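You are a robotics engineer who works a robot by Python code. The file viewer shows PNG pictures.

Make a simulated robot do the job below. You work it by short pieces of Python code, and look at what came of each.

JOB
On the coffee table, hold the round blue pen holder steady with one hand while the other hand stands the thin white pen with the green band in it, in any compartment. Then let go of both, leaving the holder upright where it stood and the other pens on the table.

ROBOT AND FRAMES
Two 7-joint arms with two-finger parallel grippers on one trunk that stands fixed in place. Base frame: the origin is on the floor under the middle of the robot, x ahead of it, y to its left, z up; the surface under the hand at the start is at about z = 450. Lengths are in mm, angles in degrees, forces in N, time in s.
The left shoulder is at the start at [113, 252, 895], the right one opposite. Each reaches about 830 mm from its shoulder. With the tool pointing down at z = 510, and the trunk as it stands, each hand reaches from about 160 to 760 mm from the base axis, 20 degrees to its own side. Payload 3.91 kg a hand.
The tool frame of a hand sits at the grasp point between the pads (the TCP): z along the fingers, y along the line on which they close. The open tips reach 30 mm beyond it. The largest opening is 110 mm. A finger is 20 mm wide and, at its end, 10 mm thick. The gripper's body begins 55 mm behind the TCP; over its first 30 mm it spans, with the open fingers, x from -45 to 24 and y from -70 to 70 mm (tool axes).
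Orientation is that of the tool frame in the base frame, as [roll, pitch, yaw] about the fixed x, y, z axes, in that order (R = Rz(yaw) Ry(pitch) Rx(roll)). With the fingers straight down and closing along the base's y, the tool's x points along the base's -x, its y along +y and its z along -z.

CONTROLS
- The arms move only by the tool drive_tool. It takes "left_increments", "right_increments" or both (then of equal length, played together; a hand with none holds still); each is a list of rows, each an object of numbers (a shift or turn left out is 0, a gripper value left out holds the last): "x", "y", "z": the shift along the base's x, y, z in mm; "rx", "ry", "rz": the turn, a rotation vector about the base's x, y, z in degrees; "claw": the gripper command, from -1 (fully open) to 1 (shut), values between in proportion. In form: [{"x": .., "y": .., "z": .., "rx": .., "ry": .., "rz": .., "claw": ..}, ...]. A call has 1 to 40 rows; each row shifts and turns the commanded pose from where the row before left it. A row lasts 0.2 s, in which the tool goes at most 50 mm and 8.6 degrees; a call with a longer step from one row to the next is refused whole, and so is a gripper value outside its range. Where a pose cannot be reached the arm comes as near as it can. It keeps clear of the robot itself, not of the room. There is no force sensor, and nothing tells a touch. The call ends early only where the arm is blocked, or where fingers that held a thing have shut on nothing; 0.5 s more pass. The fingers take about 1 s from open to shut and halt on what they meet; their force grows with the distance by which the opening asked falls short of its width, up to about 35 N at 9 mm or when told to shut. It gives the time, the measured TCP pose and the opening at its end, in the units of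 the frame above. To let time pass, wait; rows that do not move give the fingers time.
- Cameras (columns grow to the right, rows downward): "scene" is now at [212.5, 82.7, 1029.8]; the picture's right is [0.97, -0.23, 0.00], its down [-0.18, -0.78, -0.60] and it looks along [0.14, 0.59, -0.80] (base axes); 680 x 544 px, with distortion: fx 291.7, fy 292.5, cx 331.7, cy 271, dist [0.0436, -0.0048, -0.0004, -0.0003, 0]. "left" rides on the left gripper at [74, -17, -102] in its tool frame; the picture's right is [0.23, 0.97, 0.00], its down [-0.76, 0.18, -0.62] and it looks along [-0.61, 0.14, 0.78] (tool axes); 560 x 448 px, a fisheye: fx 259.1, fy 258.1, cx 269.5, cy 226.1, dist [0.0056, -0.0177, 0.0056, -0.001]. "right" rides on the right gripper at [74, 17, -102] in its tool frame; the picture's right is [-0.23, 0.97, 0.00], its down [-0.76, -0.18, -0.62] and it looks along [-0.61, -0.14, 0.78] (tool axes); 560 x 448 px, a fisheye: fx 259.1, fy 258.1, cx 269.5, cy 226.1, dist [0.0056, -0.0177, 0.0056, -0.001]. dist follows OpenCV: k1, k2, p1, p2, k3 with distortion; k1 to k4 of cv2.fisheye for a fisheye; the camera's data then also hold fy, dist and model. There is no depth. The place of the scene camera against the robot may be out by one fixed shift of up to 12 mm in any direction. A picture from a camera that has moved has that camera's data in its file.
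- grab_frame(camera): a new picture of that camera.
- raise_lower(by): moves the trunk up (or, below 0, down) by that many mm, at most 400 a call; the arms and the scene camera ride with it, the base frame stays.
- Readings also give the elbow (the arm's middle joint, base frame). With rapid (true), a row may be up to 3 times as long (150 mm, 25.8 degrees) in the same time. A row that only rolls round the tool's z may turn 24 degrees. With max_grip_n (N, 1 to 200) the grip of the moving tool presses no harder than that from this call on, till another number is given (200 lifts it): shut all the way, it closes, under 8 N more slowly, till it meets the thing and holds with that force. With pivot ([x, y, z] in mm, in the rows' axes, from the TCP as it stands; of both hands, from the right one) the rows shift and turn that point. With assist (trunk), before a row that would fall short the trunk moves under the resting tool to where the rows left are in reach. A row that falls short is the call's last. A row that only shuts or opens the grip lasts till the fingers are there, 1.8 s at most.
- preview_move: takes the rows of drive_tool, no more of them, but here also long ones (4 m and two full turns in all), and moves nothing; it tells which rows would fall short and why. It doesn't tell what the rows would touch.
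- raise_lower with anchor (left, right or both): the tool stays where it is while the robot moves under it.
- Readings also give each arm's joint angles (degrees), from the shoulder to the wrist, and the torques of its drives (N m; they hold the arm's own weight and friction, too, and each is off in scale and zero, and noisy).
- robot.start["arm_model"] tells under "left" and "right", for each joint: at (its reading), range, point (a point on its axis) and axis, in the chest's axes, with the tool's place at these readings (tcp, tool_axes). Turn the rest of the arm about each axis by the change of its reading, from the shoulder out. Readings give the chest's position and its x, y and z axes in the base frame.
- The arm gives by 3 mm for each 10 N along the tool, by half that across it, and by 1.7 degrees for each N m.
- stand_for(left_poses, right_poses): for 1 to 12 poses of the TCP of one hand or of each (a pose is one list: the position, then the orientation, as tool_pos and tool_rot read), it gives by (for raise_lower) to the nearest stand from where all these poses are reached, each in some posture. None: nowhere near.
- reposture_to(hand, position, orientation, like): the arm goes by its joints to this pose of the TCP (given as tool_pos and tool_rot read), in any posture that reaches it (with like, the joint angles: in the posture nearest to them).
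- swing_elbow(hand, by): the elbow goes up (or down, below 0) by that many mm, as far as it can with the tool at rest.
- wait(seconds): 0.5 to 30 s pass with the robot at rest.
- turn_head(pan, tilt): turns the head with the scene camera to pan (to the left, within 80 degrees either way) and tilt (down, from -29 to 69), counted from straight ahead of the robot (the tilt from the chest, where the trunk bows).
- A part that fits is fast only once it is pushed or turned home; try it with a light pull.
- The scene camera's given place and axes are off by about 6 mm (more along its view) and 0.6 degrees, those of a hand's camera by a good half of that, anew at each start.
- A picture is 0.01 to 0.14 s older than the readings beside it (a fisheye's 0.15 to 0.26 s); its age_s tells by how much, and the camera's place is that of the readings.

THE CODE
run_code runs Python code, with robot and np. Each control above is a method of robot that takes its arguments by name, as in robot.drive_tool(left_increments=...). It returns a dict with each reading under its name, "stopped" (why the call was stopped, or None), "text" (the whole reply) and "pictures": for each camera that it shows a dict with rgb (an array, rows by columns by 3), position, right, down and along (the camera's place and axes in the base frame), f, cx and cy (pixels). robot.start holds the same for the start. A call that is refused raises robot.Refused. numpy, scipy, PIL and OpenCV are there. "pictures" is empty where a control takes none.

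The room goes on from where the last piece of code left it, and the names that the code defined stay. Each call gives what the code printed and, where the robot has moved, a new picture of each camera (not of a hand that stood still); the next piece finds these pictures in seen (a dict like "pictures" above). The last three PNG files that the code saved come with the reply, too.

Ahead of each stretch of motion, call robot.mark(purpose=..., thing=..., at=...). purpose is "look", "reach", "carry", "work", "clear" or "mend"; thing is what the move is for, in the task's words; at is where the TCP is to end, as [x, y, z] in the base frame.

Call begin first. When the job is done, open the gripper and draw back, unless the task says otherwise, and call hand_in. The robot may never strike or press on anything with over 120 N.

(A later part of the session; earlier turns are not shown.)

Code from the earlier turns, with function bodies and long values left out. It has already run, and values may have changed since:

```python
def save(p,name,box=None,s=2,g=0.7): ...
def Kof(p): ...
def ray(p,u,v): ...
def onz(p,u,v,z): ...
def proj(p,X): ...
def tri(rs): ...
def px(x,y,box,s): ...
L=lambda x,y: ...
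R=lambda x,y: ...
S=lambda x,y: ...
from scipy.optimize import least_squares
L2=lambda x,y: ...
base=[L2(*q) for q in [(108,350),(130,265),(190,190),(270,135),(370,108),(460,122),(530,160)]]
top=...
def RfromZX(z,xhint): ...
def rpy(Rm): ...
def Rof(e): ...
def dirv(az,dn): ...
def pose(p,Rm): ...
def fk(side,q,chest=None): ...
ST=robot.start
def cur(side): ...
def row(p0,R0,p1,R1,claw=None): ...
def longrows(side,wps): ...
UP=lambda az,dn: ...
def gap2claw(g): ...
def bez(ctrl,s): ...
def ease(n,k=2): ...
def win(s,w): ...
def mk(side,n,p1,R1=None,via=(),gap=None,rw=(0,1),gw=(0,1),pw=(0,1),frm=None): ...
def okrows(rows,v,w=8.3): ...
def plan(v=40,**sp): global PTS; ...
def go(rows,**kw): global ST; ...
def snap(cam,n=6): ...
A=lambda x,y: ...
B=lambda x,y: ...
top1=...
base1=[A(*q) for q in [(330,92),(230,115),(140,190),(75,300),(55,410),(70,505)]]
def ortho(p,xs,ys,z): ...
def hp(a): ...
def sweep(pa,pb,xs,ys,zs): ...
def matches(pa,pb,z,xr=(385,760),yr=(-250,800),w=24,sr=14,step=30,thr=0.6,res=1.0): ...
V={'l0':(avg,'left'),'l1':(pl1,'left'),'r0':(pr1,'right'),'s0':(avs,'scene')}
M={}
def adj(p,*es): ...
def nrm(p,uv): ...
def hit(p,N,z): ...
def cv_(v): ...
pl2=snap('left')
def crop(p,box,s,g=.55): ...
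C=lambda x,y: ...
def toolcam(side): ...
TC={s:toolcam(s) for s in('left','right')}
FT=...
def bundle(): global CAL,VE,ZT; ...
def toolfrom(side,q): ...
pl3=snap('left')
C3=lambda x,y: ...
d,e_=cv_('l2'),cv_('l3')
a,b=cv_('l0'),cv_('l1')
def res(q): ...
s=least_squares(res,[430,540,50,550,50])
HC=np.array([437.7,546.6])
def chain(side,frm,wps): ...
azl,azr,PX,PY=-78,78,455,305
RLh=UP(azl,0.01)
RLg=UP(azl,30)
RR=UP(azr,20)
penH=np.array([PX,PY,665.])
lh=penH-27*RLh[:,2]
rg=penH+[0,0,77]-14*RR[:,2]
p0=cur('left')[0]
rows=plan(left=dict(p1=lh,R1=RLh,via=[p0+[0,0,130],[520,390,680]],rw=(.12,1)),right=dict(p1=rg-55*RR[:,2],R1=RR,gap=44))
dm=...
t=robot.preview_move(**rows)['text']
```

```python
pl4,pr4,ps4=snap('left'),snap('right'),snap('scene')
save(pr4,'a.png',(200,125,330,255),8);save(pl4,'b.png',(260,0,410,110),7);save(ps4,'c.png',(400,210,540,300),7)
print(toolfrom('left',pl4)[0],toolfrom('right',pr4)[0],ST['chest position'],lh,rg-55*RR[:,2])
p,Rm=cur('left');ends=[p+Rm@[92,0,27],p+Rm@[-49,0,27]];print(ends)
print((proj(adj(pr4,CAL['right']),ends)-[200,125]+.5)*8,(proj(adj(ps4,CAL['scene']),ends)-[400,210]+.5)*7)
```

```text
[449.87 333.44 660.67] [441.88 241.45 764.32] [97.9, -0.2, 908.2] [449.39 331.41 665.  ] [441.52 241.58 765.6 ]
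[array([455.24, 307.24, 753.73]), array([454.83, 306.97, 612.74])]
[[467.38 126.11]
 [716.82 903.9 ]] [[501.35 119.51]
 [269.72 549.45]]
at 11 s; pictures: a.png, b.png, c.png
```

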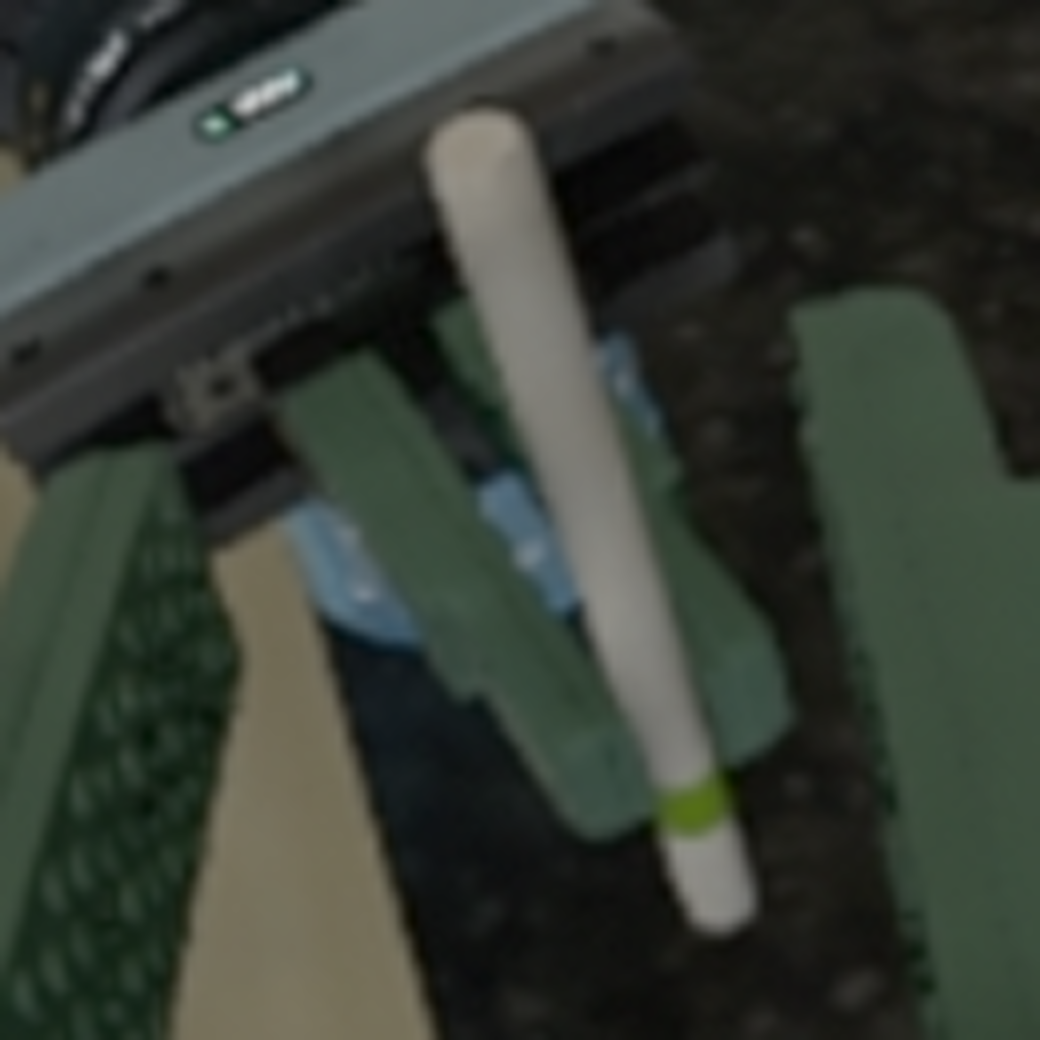

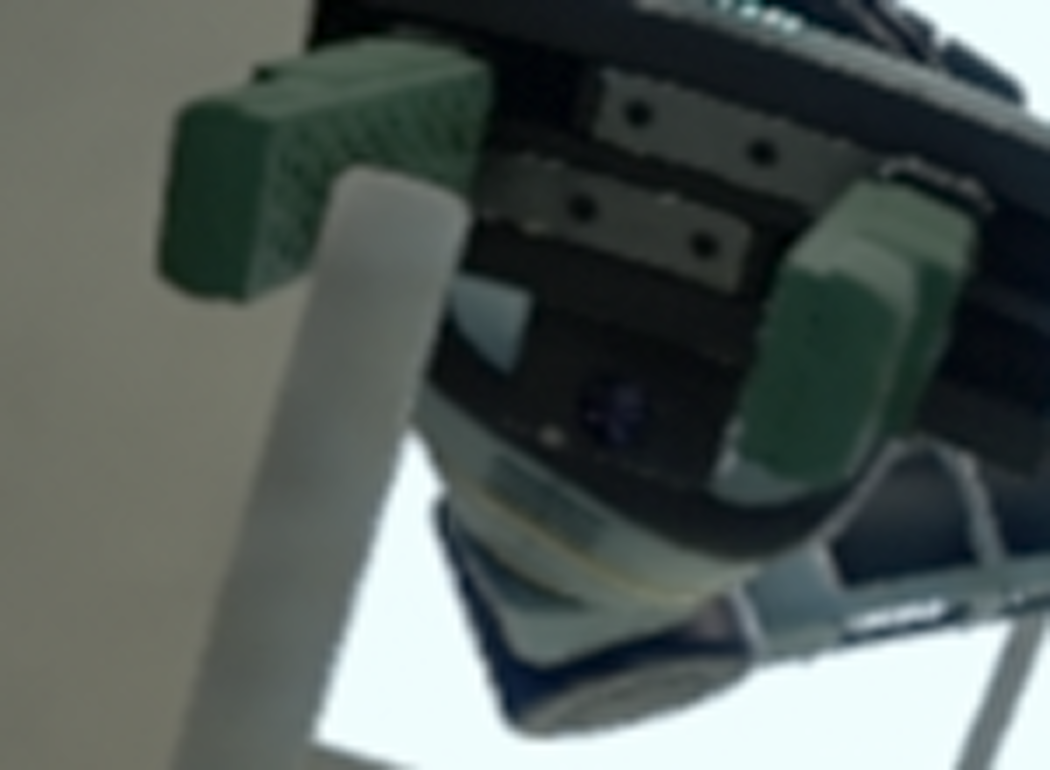

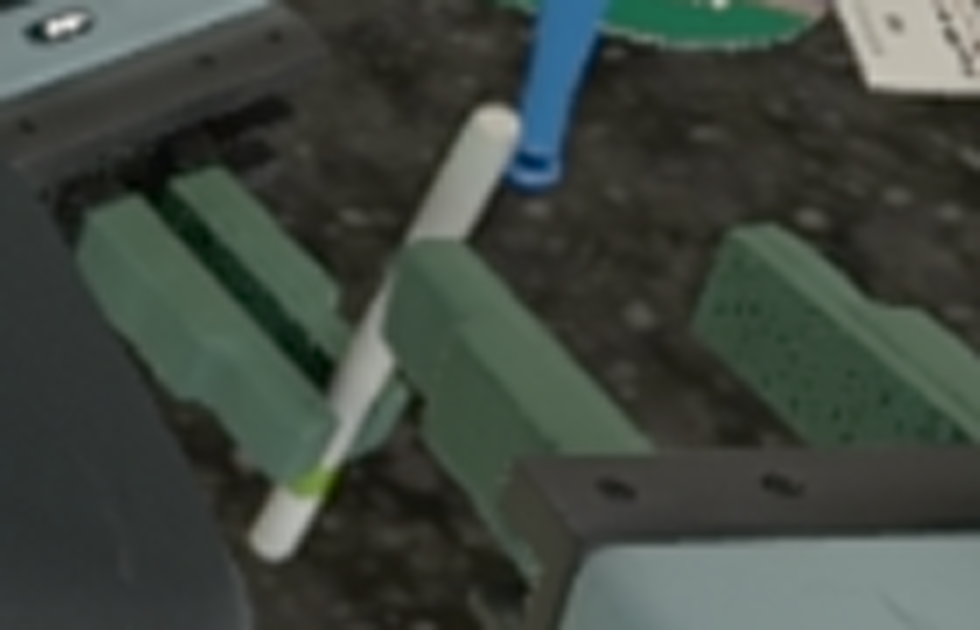

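```python
A4=lambda x,y:px(x,y,(200,125),8)
FT['right']=[([10,-22.2,30],A4(168,446)),([10,22.2,30],A4(789,312)),([-10,-22.2,30],A4(243,655))]
print(proj(adj(TC['right'],CAL['right']),[f[0] for f in FT['right']])-[f[1] for f in FT['right']])
V['r4']=(pr4,'right');V['l4']=(pl4,'left')
for a,b in [('r0','r4'),('l1','r4'),('s0','r4'),('l2','r4'),('r0','l4')]:
    M[a,b]=matches(V[a][0],V[b][0],446,thr=.75);print(a,b,len(M[a,b]))
bundle()
print(proj(adj(TC['right'],CAL['right']),[f[0] for f in FT['right']])-[f[1] for f in FT['right']])
tp,e=tri([ray(cv_('r4'),*A4(478,147)),ray(cv_('l4'),*px(408,186,(260,0),7)),ray(adj(ps4,CAL['scene']),*px(497,122,(400,210),7))]);print(tp,e)
bt,e=tri([ray(cv_('r4'),*A4(721,910)),ray(adj(ps4,CAL['scene']),*px(270,543,(400,210),7))]);print(bt,e)
p,Rm=toolfrom('right',adj(pr4,VE['r4']));print(p,Rm.T@(tp-p),Rm.T@(bt-p))
pL,RL_=toolfrom('left',adj(pl4,VE['l4']));print(pL,RL_.T@(tp-pL))
```

```text
[[-0.42 -4.59]
 [-1.06 -4.34]
 [ 0.77 -2.67]]
r0 r4 45
l1 r4 12
s0 r4 37
l2 r4 19
r0 l4 20
z 448.3327279920808 0.6517214369103268 rms 0.5871271494663435
{'left': array([-1.31,  1.38, -2.18, -0.58,  0.08, -0.12]), 'right': array([ 4.55, -0.27,  2.6 , -0.29, -0.07,  0.01]), 'scene': array([-0.67,  3.46,  8.76,  0.03,  0.79,  0.37])} [0.26 0.25 0.52 0.06 0.07 0.08]
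{'l0': array([ 0.57,  0.44,  0.09, -0.07,  0.01, -0.05]), 'l1': array([ 1.55, -0.37,  0.06,  0.18, -0.16,  0.06]), 'r0': array([ 0.3 ,  0.84, -0.  , -0.05,  0.09,  0.11]), 's0': array([-0.02,  0.08,  0.09,  0.  ,  0.03,  0.01]), 'l2': array([-1.68,  0.21, -1.02, -0.06,  0.03, -0.06]), 'l3': array([-0.88, -0.51,  0.8 ,  0.01,  0.14,  0.06]), 'r4': array([-0.11,  0.36,  0.16, -0.12, -0.14, -0.09]), 'l4': array([ 0.22,  0.42, -0.38, -0.14,  0.01, -0.07])}
[[ 0.   -1.05]
 [-0.91 -0.72]
 [ 1.25  0.56]]
[455.02 308.01 752.53] [0.2, 0.2, 0.1]
[454.15 306.99 614.8 ] [0.7, 0.7]
[441.26 241.17 763.96] [12.73 -0.15 68.01] [-117.     -0.64  114.27]
[449.43 334.11 660.4 ] [92.16  0.23 26.56]
at 11 s; pictures: none, as the robot has not moved
```

```python
p,Rm=cur('right');tg=p+RR@[0,-.2,58]
robot.mark(purpose='reach',thing='thin white pen with the green band',at=tg.round().tolist())
rows=plan(v=22,right=dict(p1=tg));rows['right_increments'].append(dict(claw=1))
t=robot.preview_move(**rows)['text'];print(t)
if t.startswith('every'): r5=go(rows,max_grip_n=20)
```

```text
every row is in reach
rows 5 stopped None
left [449.2, 333.4, 661.5] [69.2, -89.9, 32.6] 7.7 [-49.6, 100.2, 47.6, 98.7, 16.2, 65.9, -137.9] [194.2, 575.9, 873.6]
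right [452.7, 294.9, 743.6] [-180.0, -69.8, 78.2] 8.1 [95.0, -9.5, -70.9, 92.1, -141.0, 43.2, 12.7] [379.5, -169.9, 710.1]
at 14 s; pictures: scene, right
```

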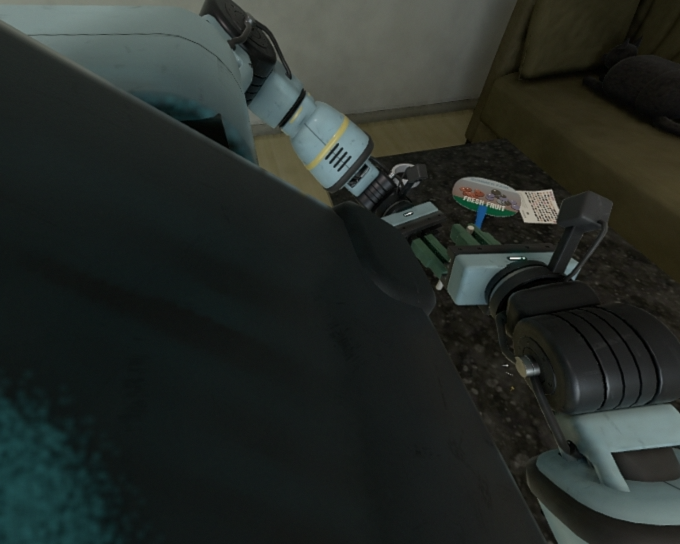

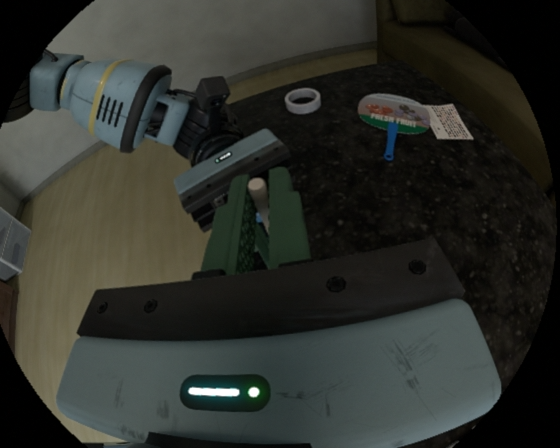

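```python
a,b,d=cv_('l0'),cv_('l1'),cv_('l2')
s=least_squares(res,[430,540,50,550,50]);print(s.x);HC=s.x[:2]
pre=np.r_[HC,582]-52*dirv(azl,0)
p0=cur('left')[0]
rows=plan(left=dict(p1=pre,R1=RLg,via=[p0-170*dirv(azl,0),pre+[0,0,60]],rw=(.08,.95)))
rows['left_increments'][0]['claw']=gap2claw(50);rows['left_increments'][1]['claw']=gap2claw(75);rows['left_increments'][2]['claw']=-1
t=robot.preview_move(**rows)['text'];print(t)
if t.startswith('every'):
    robot.mark(purpose='clear',thing='thin white pen with the green band',at=p0.round().tolist())
    go({'left_increments':[dict(claw=gap2claw(30))]})
    if ST['right_finger_gap']>5:
        robot.mark(purpose='reach',thing='round blue pen holder',at=(np.r_[HC,525]-12*dirv(azl,0)).round().tolist())
        r6=go(rows)
```

```text
[437.94 546.54  51.77 546.57  53.67]
every row is in reach
rows 1 stopped None
left [449.3, 333.4, 661.5] [69.5, -89.8, 32.2] 29.7 [-49.6, 100.2, 47.6, 98.6, 16.2, 65.9, -137.9] [194.2, 575.9, 873.6]
right [452.7, 294.9, 743.6] [179.9, -69.8, 78.2] 7.7 [95.1, -9.5, -70.9, 92.1, -141.0, 43.2, 12.7] [379.5, -169.9, 710.1]
rows 14 stopped None
left [426.8, 597.1, 582.7] [179.6, -60.3, -77.8] 109.7 [-58.2, 108.3, 39.2, 42.9, 6.1, 94.0, -139.5] [229.4, 560.7, 850.7]
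right [452.7, 295.0, 743.6] [-180.0, -69.8, 78.2] 7.7 [95.0, -9.5, -70.9, 92.1, -141.0, 43.3, 12.7] [379.5, -169.9, 710.1]
at 18 s; pictures: scene, left
```

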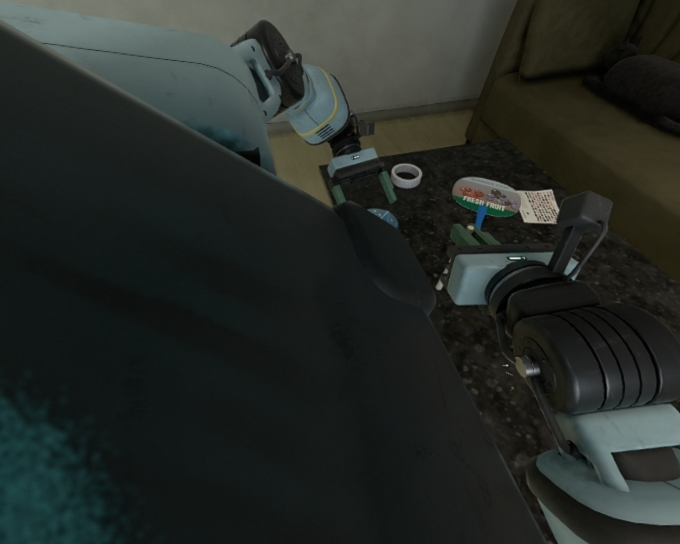

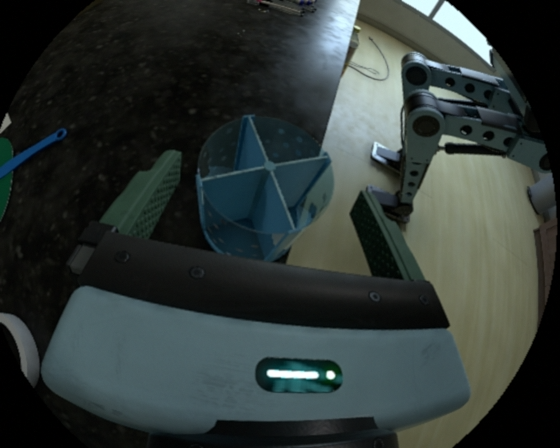

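```python
pl6,pr6,ps6=snap('left'),snap('right'),snap('scene')
save(pl6,'a.png',(185,105,345,275),7,.55);save(pr6,'b.png',(180,100,340,280),6,.6)
print(toolfrom('left',pl6)[0],ST['chest position'])
V['l6']=(pl6,'left')
for a,b in [('r4','l6'),('l1','l6'),('l2','l6'),('r0','l6')]:
    M[a,b]=matches(V[a][0],V[b][0],446,thr=.75);print(a,b,len(M[a,b]))
bundle()
```

```text
[427.54 596.31 582.98] [97.9, -0.2, 908.2]
r4 l6 0
l1 l6 16
l2 l6 16
r0 l6 67
z 448.53226706424755 0.5318693421594044 rms 0.5781332663867563
{'left': array([-1.27,  1.42, -2.2 , -0.59,  0.05, -0.09]), 'right': array([ 4.63, -0.29,  2.71, -0.29, -0.09,  0.04]), 'scene': array([-0.54,  3.2 ,  9.21,  0.01,  0.82,  0.41])} [0.23 0.23 0.47 0.05 0.05 0.07]
{'l0': array([ 0.59,  0.48,  0.55, -0.06, -0.01, -0.06]), 'l1': array([ 1.37, -0.37,  0.34,  0.19, -0.17,  0.05]), 'r0': array([ 0.43,  0.81, -0.02, -0.04,  0.08,  0.1 ]), 's0': array([-0.01,  0.07,  0.09,  0.  ,  0.03,  0.02]), 'l2': array([-2.  ,  0.19, -0.96, -0.05,  0.03, -0.07]), 'l3': array([-1.22, -0.5 ,  0.81,  0.03,  0.13,  0.05]), 'r4': array([-0.04,  0.35,  0.2 , -0.12, -0.11, -0.08]), 'l4': array([ 0.19,  0.34, -0.11, -0.12,  0.04, -0.06]), 'l6': array([ 0.67,  0.73, -0.97, -0.14, -0.02,  0.03])}
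at 18 s; pictures: a.png, b.png
```

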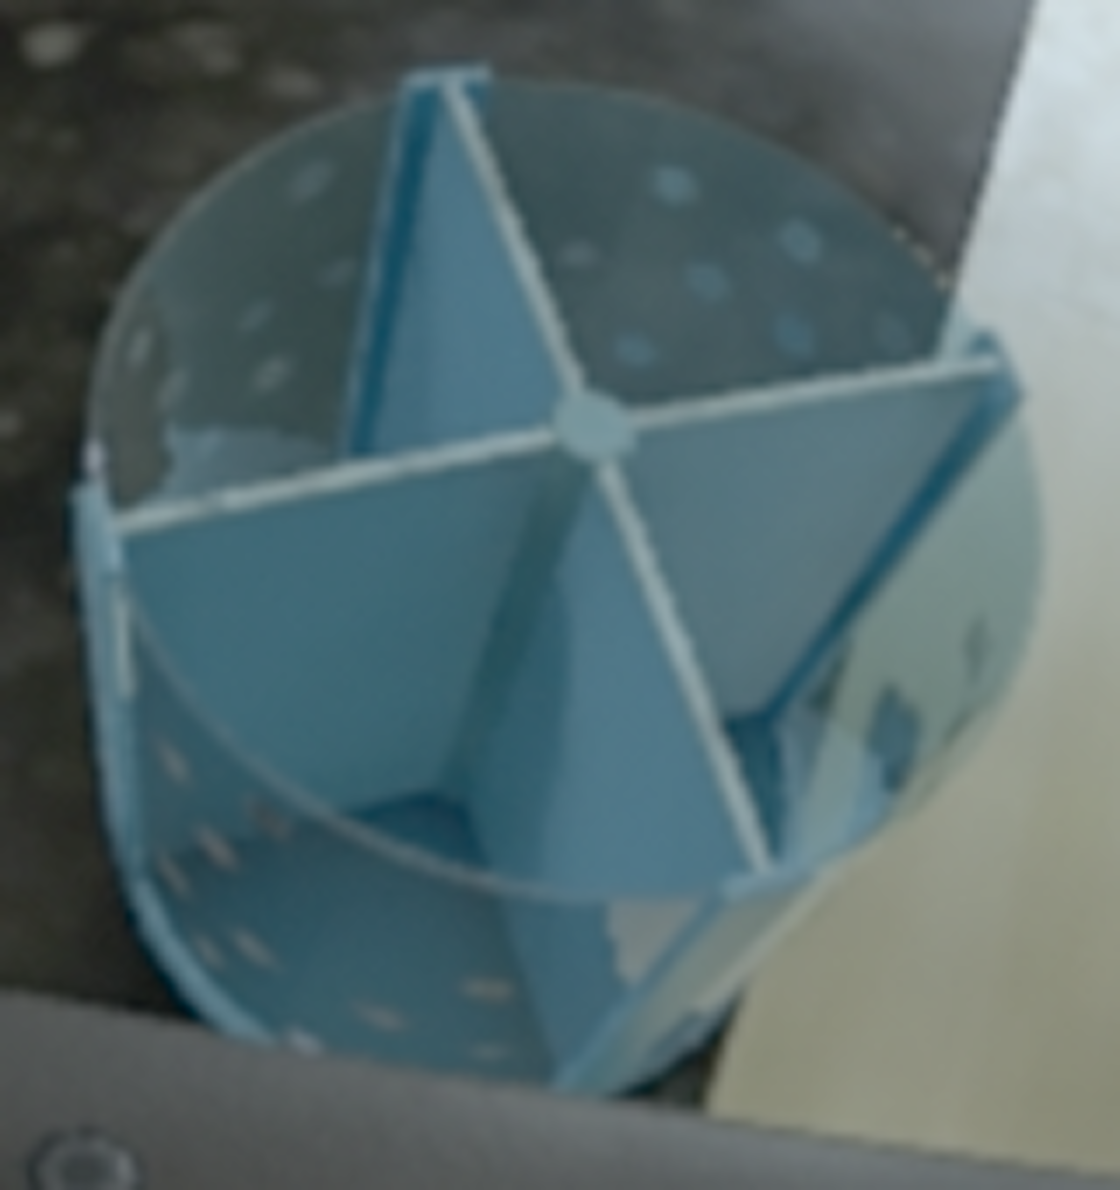

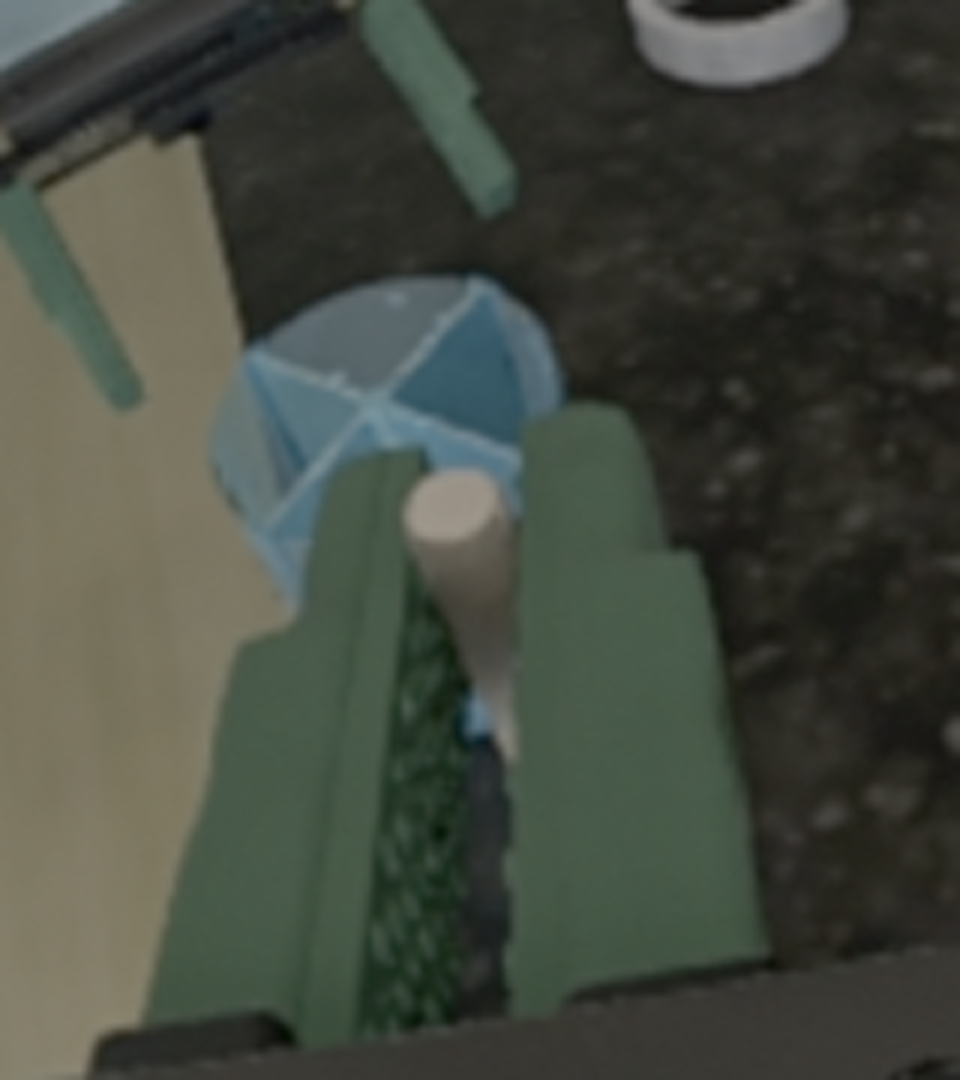

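```python
A6=lambda x,y:px(x,y,(185,105),7); B6=lambda x,y:px(x,y,(180,100),6)
c6=cv_('l6');cr=adj(pr6,CAL['right'])
hub,e=tri([ray(c6,*A6(595,427)),ray(cv_('l1'),*A(666,617)),ray(cv_('l0'),*L2(500,597)),ray(cr,*B6(373,406))]);print(hub,e)
for q6,q1 in [((447,78),(315,735)),((768,875),(972,520)),((1000,362),(597,228)),((108,528),(700,958))]:
    X,e=tri([ray(c6,*A6(*q6)),ray(cv_('l1'),*A(*q1))]);dd=X-hub;print(X,e,np.hypot(*dd[:2]),np.degrees(np.arctan2(dd[1],dd[0])))
rim=[(90,400),(115,290),(190,195),(300,122),(560,82),(700,108),(840,185),(940,280),(1035,470),(1044,570),(1015,680),(950,772),(870,838),(650,902),(520,895),(380,850),(250,770),(160,665)]
Rp=np.array([onz(c6,*A6(*q),hub[2]) for q in rim])
s=least_squares(lambda q:np.hypot(*(Rp[:,:2]-q[:2]).T)-q[2],[437,546,51]);print(s.x,s.fun)
ribs=np.array([onz(c6,*A6(*q),hub[2]) for q in [(404,72),(490,66),(990,330),(1022,390),(90,484),(108,575)]])
p,Rm=toolfrom('left',adj(pl6,VE['l6']));print(p)
print('hub tool',Rm.T@(hub-p),Rm.T@(np.r_[s.x[:2],hub[2]]-p),'rim y',((Rp-p)@Rm[:,1]),'ribs y',(ribs-p)@Rm[:,1],np.hypot(*(ribs[:,:2]-s.x[:2]).T))
print('base',[np.hypot(*(onz(c6,*A6(*q),ZT+2)[:2]-s.x[:2])) for q in [(125,880),(155,965),(215,1035),(640,1085),(700,1045)]])
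for z in (450,453,456,460):print('floor',z,onz(c6,*A6(440,797),z)-hub)
```

```text
[437.18 544.42 547.35] [0.6, 0.8, 1.2, 1.6]
[468.86 505.52 547.2 ] [0.0, 0.0] 50.17027367606037 -50.831322450407775
[406.47 585.1  547.34] [0.0, 0.0] 50.971585114590226 127.04116894756235
[397.91 514.37 546.77] [0.0, 0.0] 49.443987736810776 -142.57687988358987
[477.85 576.25 547.38] [1.0, 1.0] 51.65034465680257 38.047563918972045
[437.93 546.38  50.54] [-0.39  0.55  0.21  0.07 -0.32  0.49 -0.22 -0.48 -0.1   0.3   0.22 -0.06
  0.08  0.    0.12 -0.04  0.02 -0.45]
[426.64 597.4  583.62]
hub tool [-4.63  0.47 64.9 ] [-5.51 -0.67 63.36] rim y [-50.3  -51.31 -46.75 -37.43  -9.58   7.22  24.81  37.41  49.01  50.02
  46.76  39.92  31.98  11.31  -0.61 -13.7  -26.57 -36.8 ] ribs y [-27.51 -17.96  43.62  47.52 -47.84 -43.72] [53.08 52.56 51.84 51.96 50.1  50.5 ]
base [np.float64(51.43570578946572), np.float64(52.66805750195173), np.float64(52.57805487570279), np.float64(52.34898577861324), np.float64(52.84663175539552)]
floor 450 [  2.59   4.4  -97.35]
floor 453 [  2.52   5.67 -94.35]
floor 456 [  2.44   6.93 -91.35]
floor 460 [  2.35   8.62 -87.35]
at 18 s; pictures: none, as the robot has not moved
```

```python
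HC=np.array([437.8,546.0]);HOME=HC.copy()
p0=cur('left')[0];hg=p0+40*dirv(azl,0)+[0,0,-58.5]-0.2*RLg[:,1]
rows=plan(v=18,left=dict(p1=hg,via=[p0+[0,0,-42]+10*dirv(azl,0)]));rows['left_increments'].append(dict(claw=1))
t=robot.preview_move(**rows)['text'];print(t,hg)
if t.startswith('every'): r7=go(rows,max_grip_n=16)
```

```text
every row is in reach [435.31 558.02 524.2 ]
rows 8 stopped None
left [436.7, 558.1, 524.1] [179.7, -60.2, -77.9] 103.0 [-65.2, 114.6, 35.1, 44.5, 16.2, 87.6, -145.7] [252.3, 547.3, 827.9]
right [452.7, 295.0, 743.6] [-180.0, -69.8, 78.2] 7.7 [95.0, -9.5, -70.9, 92.1, -141.0, 43.2, 12.7] [376.5, -170.9, 708.3]
at 21 s; pictures: scene, left
```

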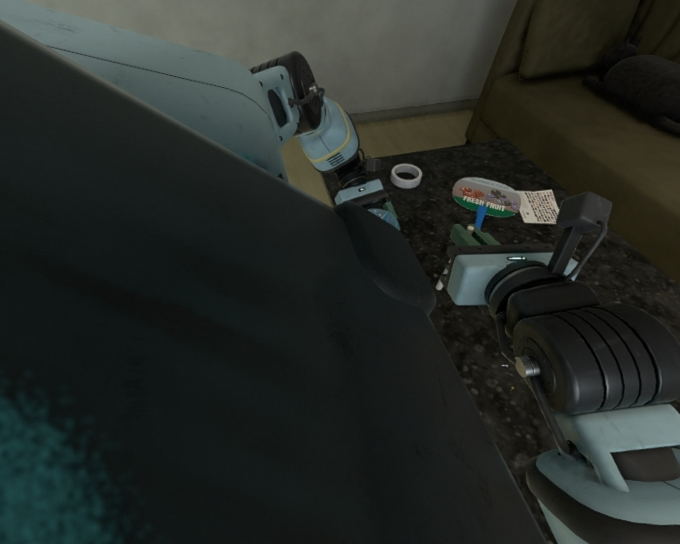

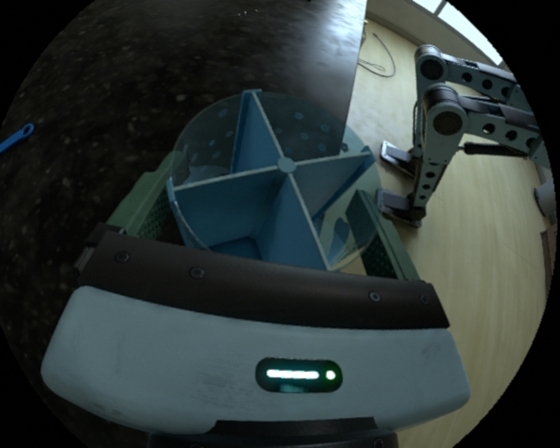

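```python
pl7,pr7=snap('left'),snap('right')
save(pl7,'a.png',(130,80,410,290),4,.55);save(pr7,'b.png',(180,100,340,280),6,.6)
print(tri([ray(adj(pl7,CAL['left']),286.5,164.5),ray(adj(pr7,CAL['right']),*B6(373,406))]),onz(adj(pl7,CAL['left']),286.5,164.5,547.3),ST['chest position'])
HG=cur('left')[0].copy()
sh=np.r_[np.array([458.5,336.5])-HC,0]
rows=plan(v=28,left=dict(p1=HG+sh,via=[HG+[0,0,20],HG+sh+[0,0,20]]))
print(np.array([p for p,_ in PTS['left']]),robot.preview_move(**rows)['text'])
```

```text
(array([436.61, 543.75, 548.05]), [1.0, 1.0]) [437.58 543.24 547.3 ] [99.2, -0.2, 909.8]
[[436.75 557.62 525.72]
 [437.11 553.98 528.68]
 [438.23 542.58 532.43]
 [439.93 525.37 535.35]
 [442.07 503.79 537.43]
 [444.49 479.3  538.68]
 [447.05 453.35 539.1 ]
 [449.61 427.4  538.68]
 [452.03 402.91 537.43]
 [454.17 381.33 535.35]
 [455.87 364.12 532.43]
 [456.99 352.72 528.68]
 [457.35 349.08 525.72]
 [457.4  348.6  524.1 ]] every row is in reach
at 21 s; pictures: scene, a.png, b.png
```

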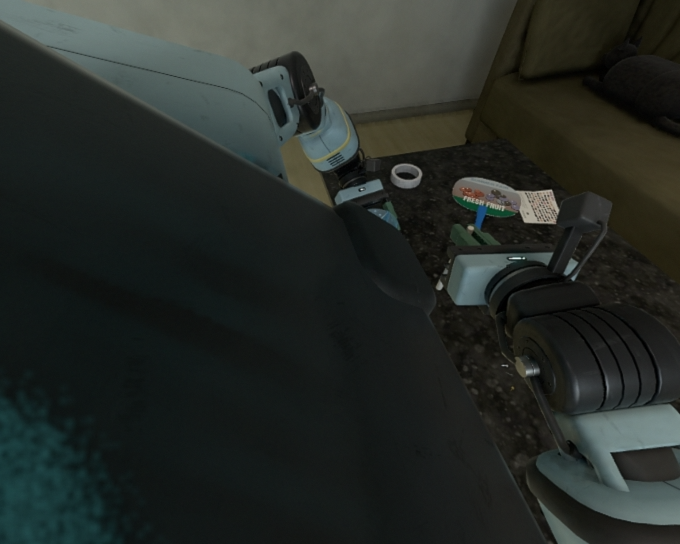

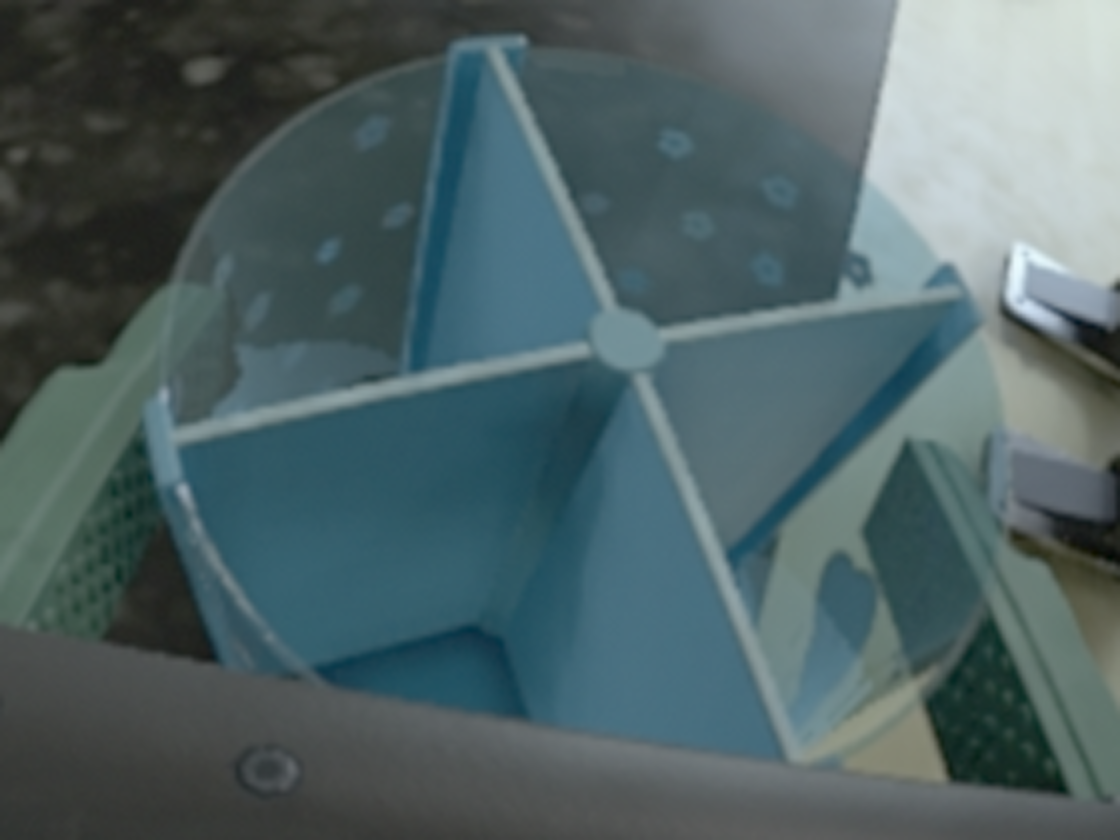

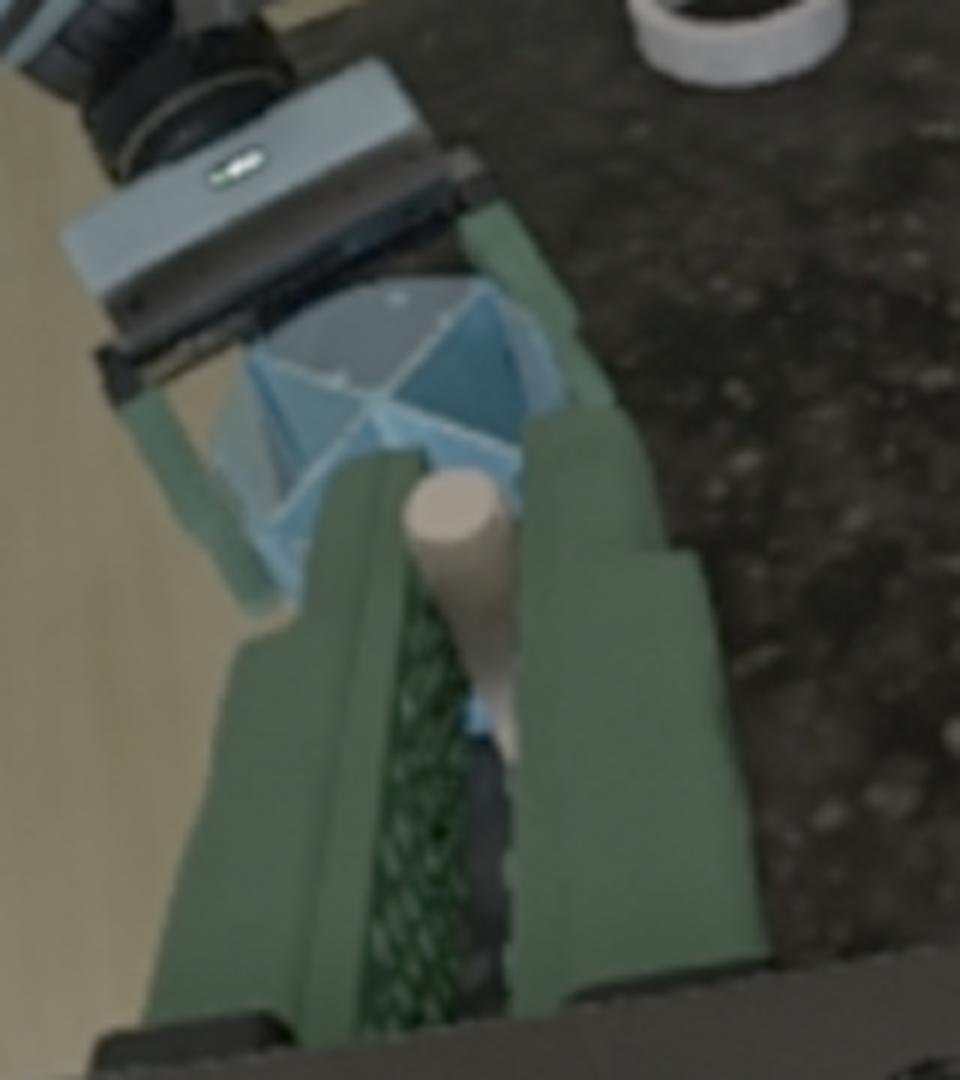

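```python
sh=np.r_[np.array([458.5,337.5])-HC,0]
rows=plan(v=28,left=dict(p1=HG+sh,via=[HG+[0,0,20],HG+sh+[0,0,20]]))
robot.mark(purpose='carry',thing='round blue pen holder',at=(HG+sh).round().tolist())
r8=go(rows)
pl8,pr8,ps8=snap('left'),snap('right'),snap('scene')
save(pl8,'a.png',(130,0,410,290),4,.55);save(ps8,'b.png',(380,210,520,340),7,.6)
print(toolfrom('left',pl8)[0],toolfrom('left',pl7)[0],ST['left_joint torques'])
```

```text
rows 14 stopped None
left [455.8, 348.7, 524.3] [179.7, -60.2, -77.9] 103.0 [-48.4, 111.4, 34.6, 91.7, 8.8, 45.6, -139.6] [252.3, 554.1, 870.4]
right [452.7, 295.0, 743.6] [-180.0, -69.8, 78.2] 7.7 [95.0, -9.5, -70.9, 92.1, -141.0, 43.2, 12.7] [376.5, -170.9, 708.3]
[456.58 349.85 526.01] [435.23 558.25 525.81] [11.32, 0.88, 6.45, 0.14, 0.57, 0.59, 0.02]
at 24 s; pictures: scene, left, a.png, b.png
```

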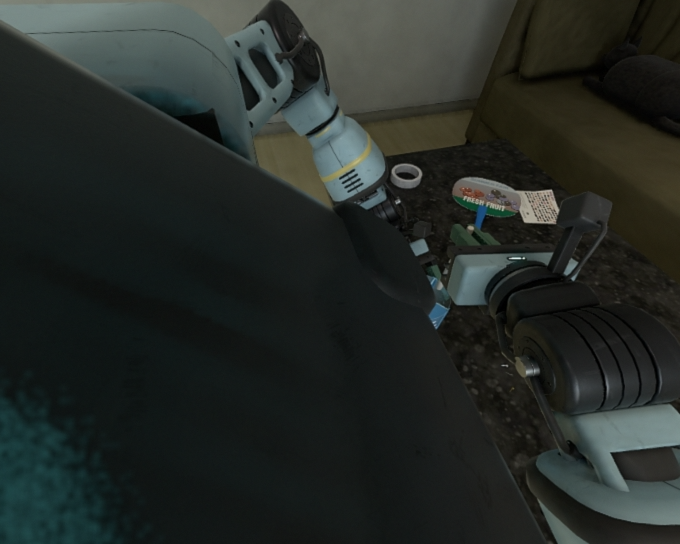

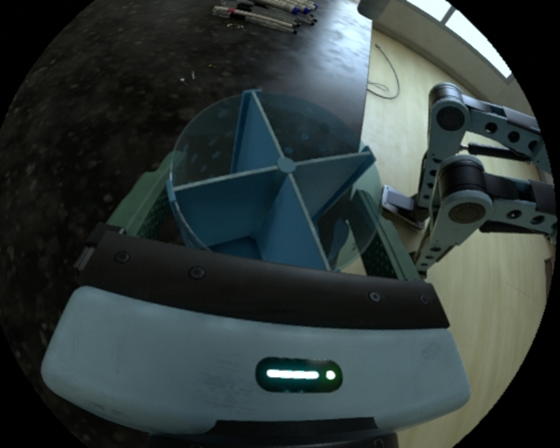

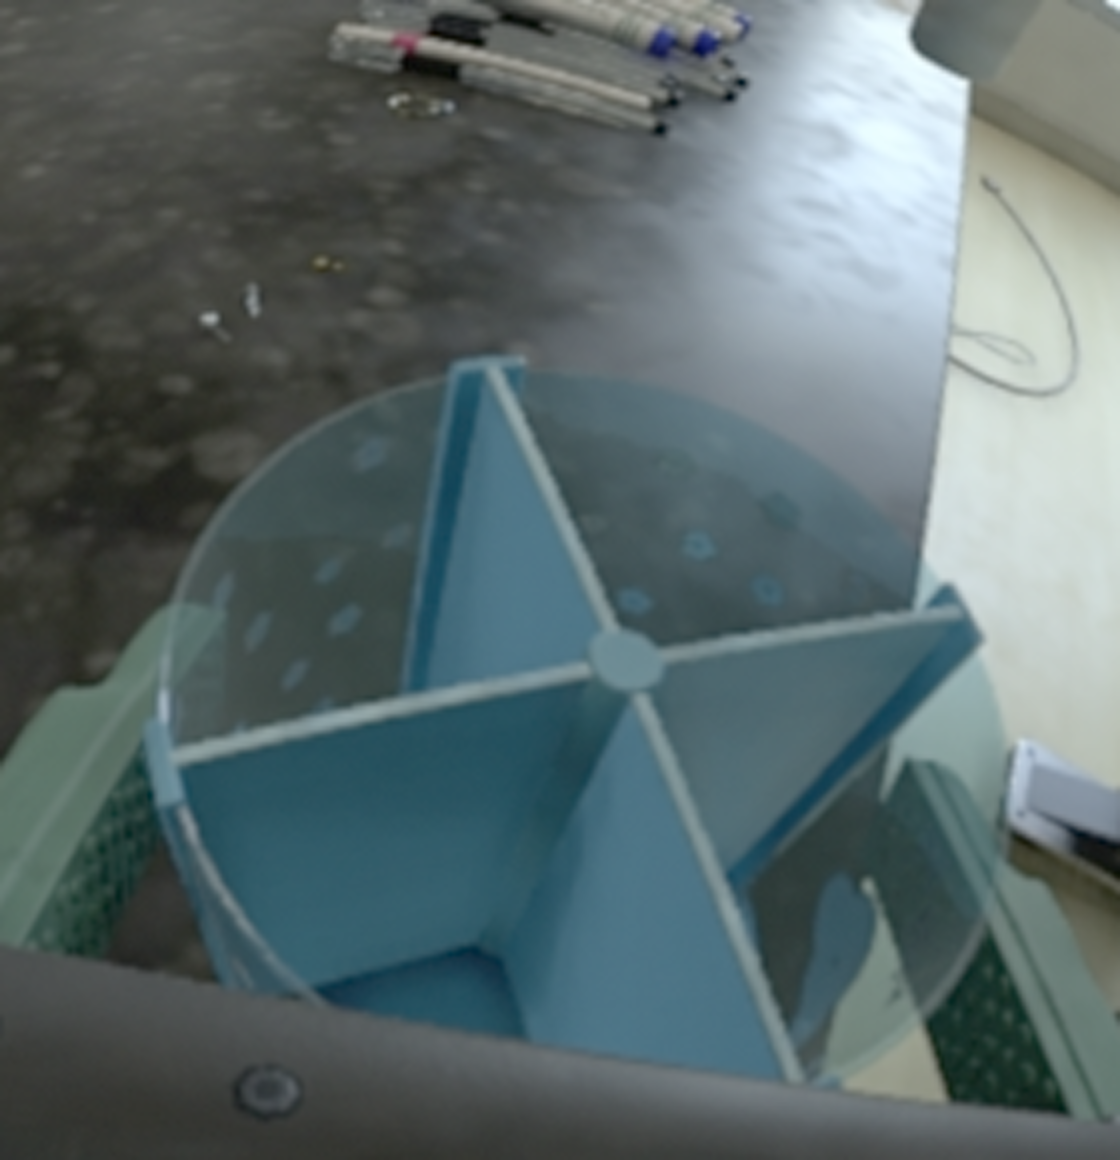

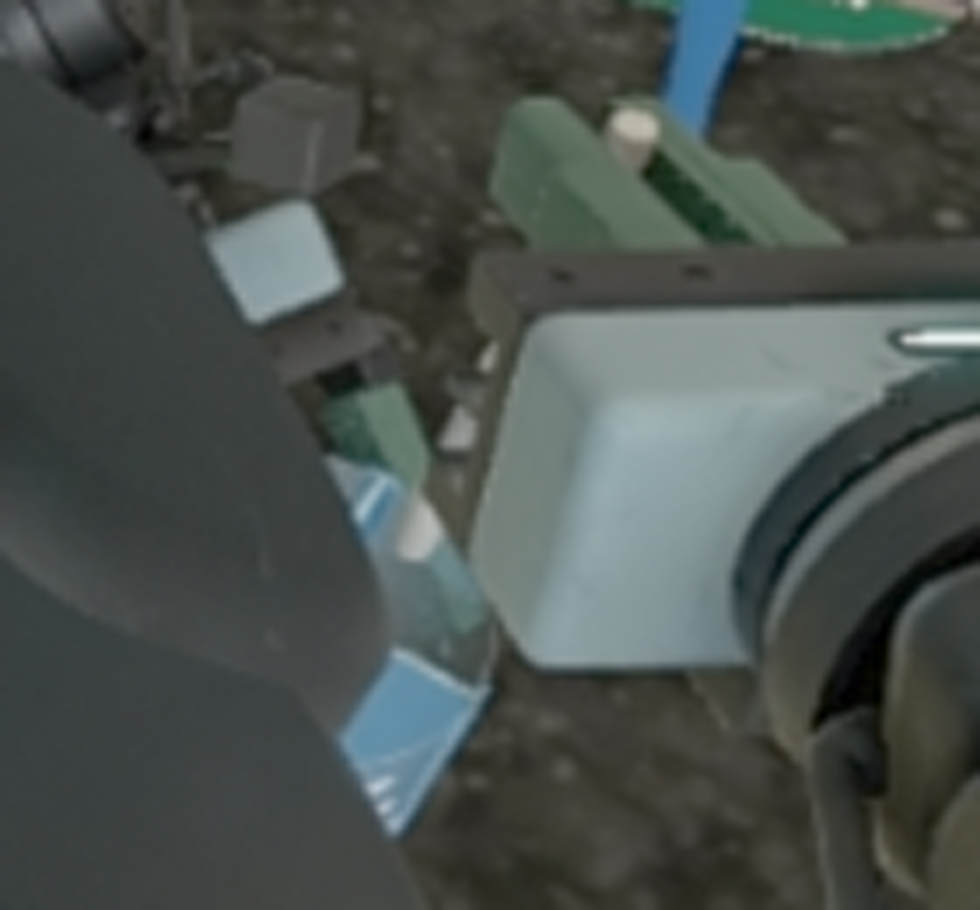

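```python
print(onz(adj(pl8,CAL['left']),286.5,164.5,547.3))
p0=cur('right')[0];tg=p0+[0,0,-158]
rows=plan(v=24,right=dict(p1=tg))
t=robot.preview_move(**rows)['text'];print(t)
if t.startswith('every'):
    robot.mark(purpose='carry',thing='thin white pen with the green band',at=tg.round().tolist())
    r9=go(rows)
    pl9=snap('left');save(pl9,'a.png',(130,0,410,290),4,.55)
```

```text
[458.95 334.69 547.3 ]
every row is in reach
rows 9 stopped None
left [455.9, 348.8, 524.4] [179.7, -60.2, -77.9] 103.0 [-48.2, 111.4, 34.6, 91.8, 8.7, 45.6, -139.6] [252.3, 554.1, 870.4]
right [455.3, 295.5, 587.5] [-180.0, -69.9, 78.2] 7.7 [85.5, -7.6, -81.0, 76.9, -141.7, 22.1, 4.2] [345.1, -178.7, 660.9]
at 26 s; pictures: scene, right, a.png
```

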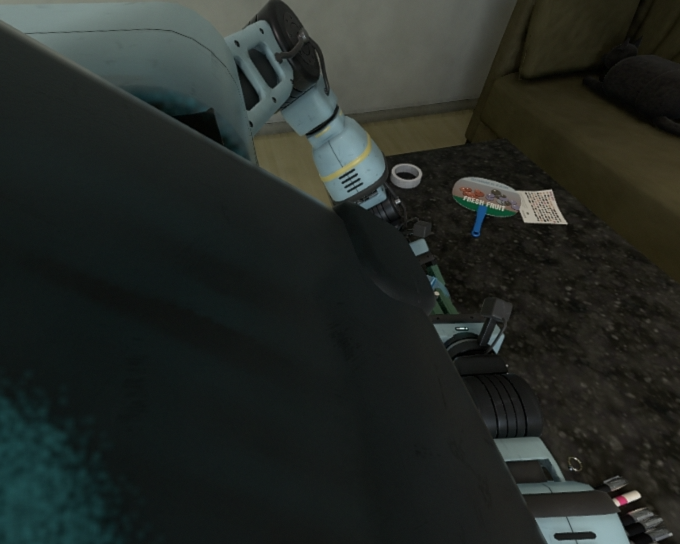

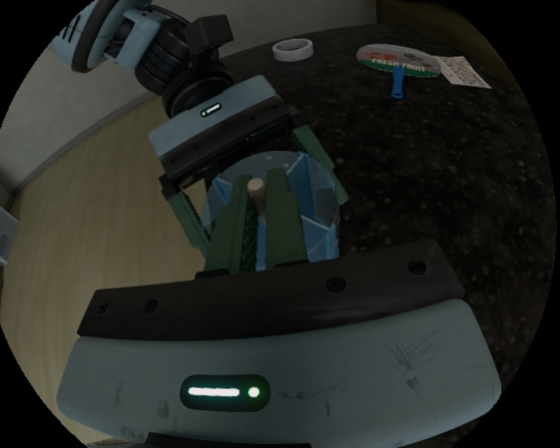

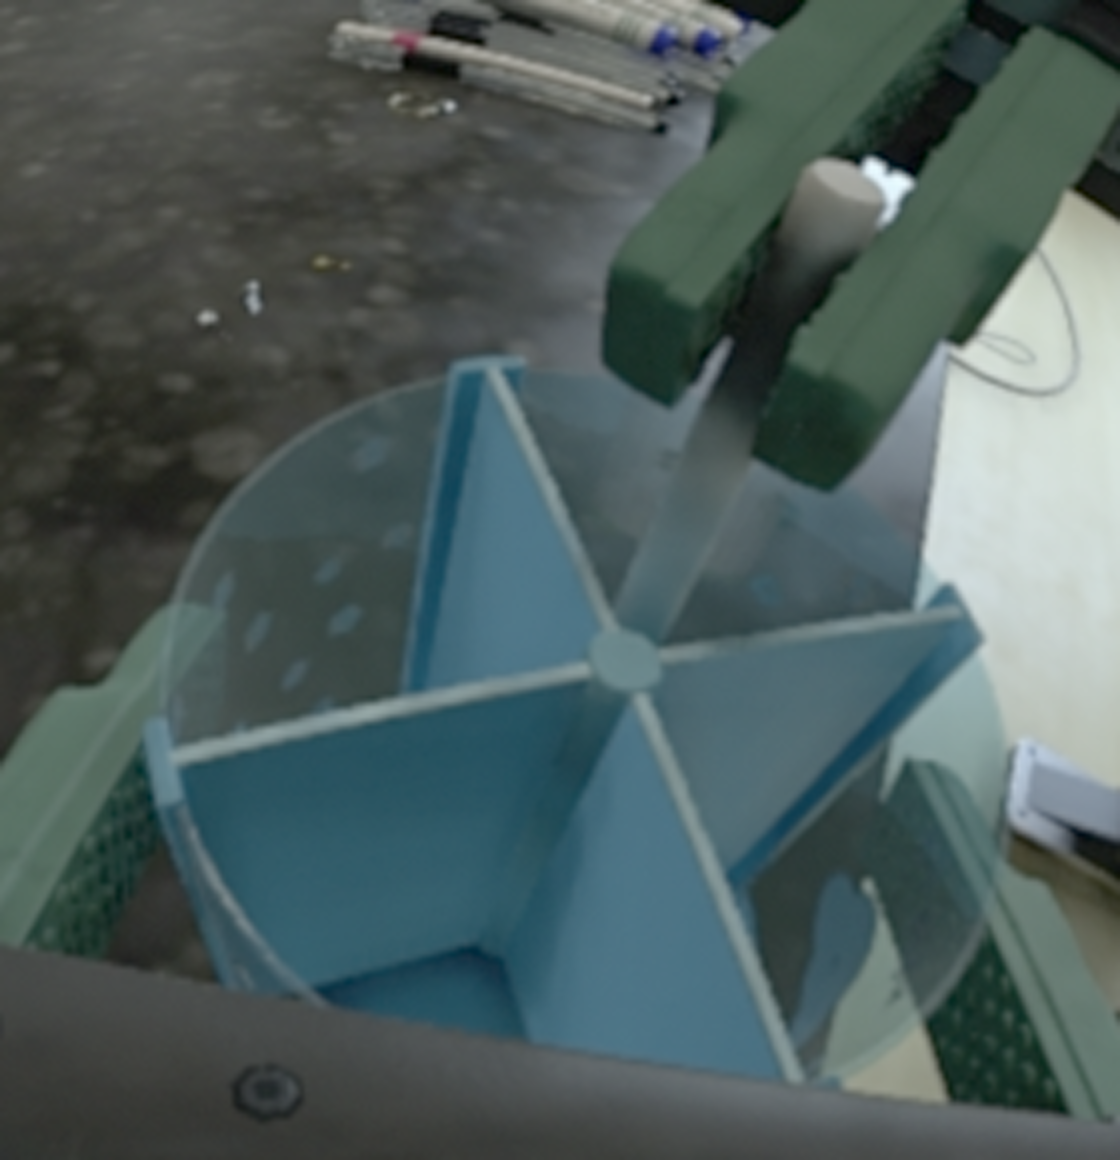

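```python
pr9=snap('right')
c9=adj(pl9,CAL['left'])
print('pen top',tri([ray(c9,*px(843,181,(130,0),4)),ray(adj(pr9,CAL['right']),*B6(454,505))]))
print('floor corner',tri([ray(cv_('l6'),*A6(425,795)),ray(adj(pl7,CAL['left']),*px(476,626,(130,80),4))]))
print('hub',tri([ray(cv_('l6'),*A6(595,427)),ray(adj(pl7,CAL['left']),*px(627,341,(130,80),4))]))
# floor line of the divider at azimuth 38
c7=adj(pl7,CAL['left']);h7=onz(c7,*px(627,341,(130,80),4),547.3);e7=onz(c7,*px(175,438,(130,80),4),547.3)
n=np.cross([0,0,1],e7-h7);n/=np.linalg.norm(n)
for q in [(476,626),(400,644),(322,666)]:
    o,dd=ray(c7,*px(*q,(130,80),4));print(o+dd*((h7+n*1-o)@n)/(dd@n))
print(ST['right_joint torques'],r8['right_joint torques'],toolfrom('right',pr9)[0],toolfrom('right',pr8)[0])
```

```text
pen top (array([457.68, 306.49, 598.53]), [0.9, 0.9])
floor corner (array([441.64, 543.88, 437.95]), [0.8, 0.8])
hub (array([437.45, 546.73, 550.57]), [0.7, 0.7])
[441.   547.45 449.42]
[453.37 557.22 451.44]
[465.58 566.87 450.95]
[14.49, -7.53, 6.63, 4.69, -0.16, -0.75, 0.08] [15.72, -6.0, 7.32, 3.74, -0.17, -0.87, 0.01] [453.64 295.6  587.03] [452.37 296.09 743.74]
at 26 s; pictures: none, as the robot has not moved
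```

```python
p0=cur('right')[0]
go({'right_increments':[dict(z=-2.5),dict(z=-1.5)]})
p0=cur('right')[0];tg=p0-110*dirv(azr,0)+[0,0,75]
rows=plan(v=30,right=dict(p1=tg));rows['right_increments'].insert(0,dict(claw=gap2claw(56)))
t=robot.preview_move(**rows)['text'];print(t)
if t.startswith('every'):
    robot.mark(purpose='clear',thing='thin white pen with the green band',at=tg.round().tolist())
    r10=go(rows)
    pl10=snap('left');save(pl10,'a.png',(130,0,410,290),4,.55)
```

```text
rows 2 stopped None
left [455.8, 348.8, 524.3] [179.7, -60.2, -77.9] 103.0 [-48.3, 111.4, 34.6, 91.8, 8.7, 45.6, -139.6] [252.3, 554.1, 870.4]
right [453.9, 296.9, 583.2] [-180.0, -69.8, 78.1] 7.7 [85.3, -7.7, -81.3, 76.2, -141.5, 21.5, 3.8] [343.2, -179.1, 659.1]
every row is in reach
rows 8 stopped None
left [455.8, 348.7, 524.2] [179.7, -60.2, -77.9] 103.0 [-48.5, 111.5, 34.7, 91.7, 8.8, 45.6, -139.7] [250.7, 555.9, 870.6]
right [431.5, 186.5, 657.2] [-180.0, -69.8, 78.1] 56.0 [84.3, 10.7, -74.5, 108.6, -144.3, 36.8, 10.7] [343.5, -285.3, 657.6]
at 29 s; pictures: scene, right, a.png
```

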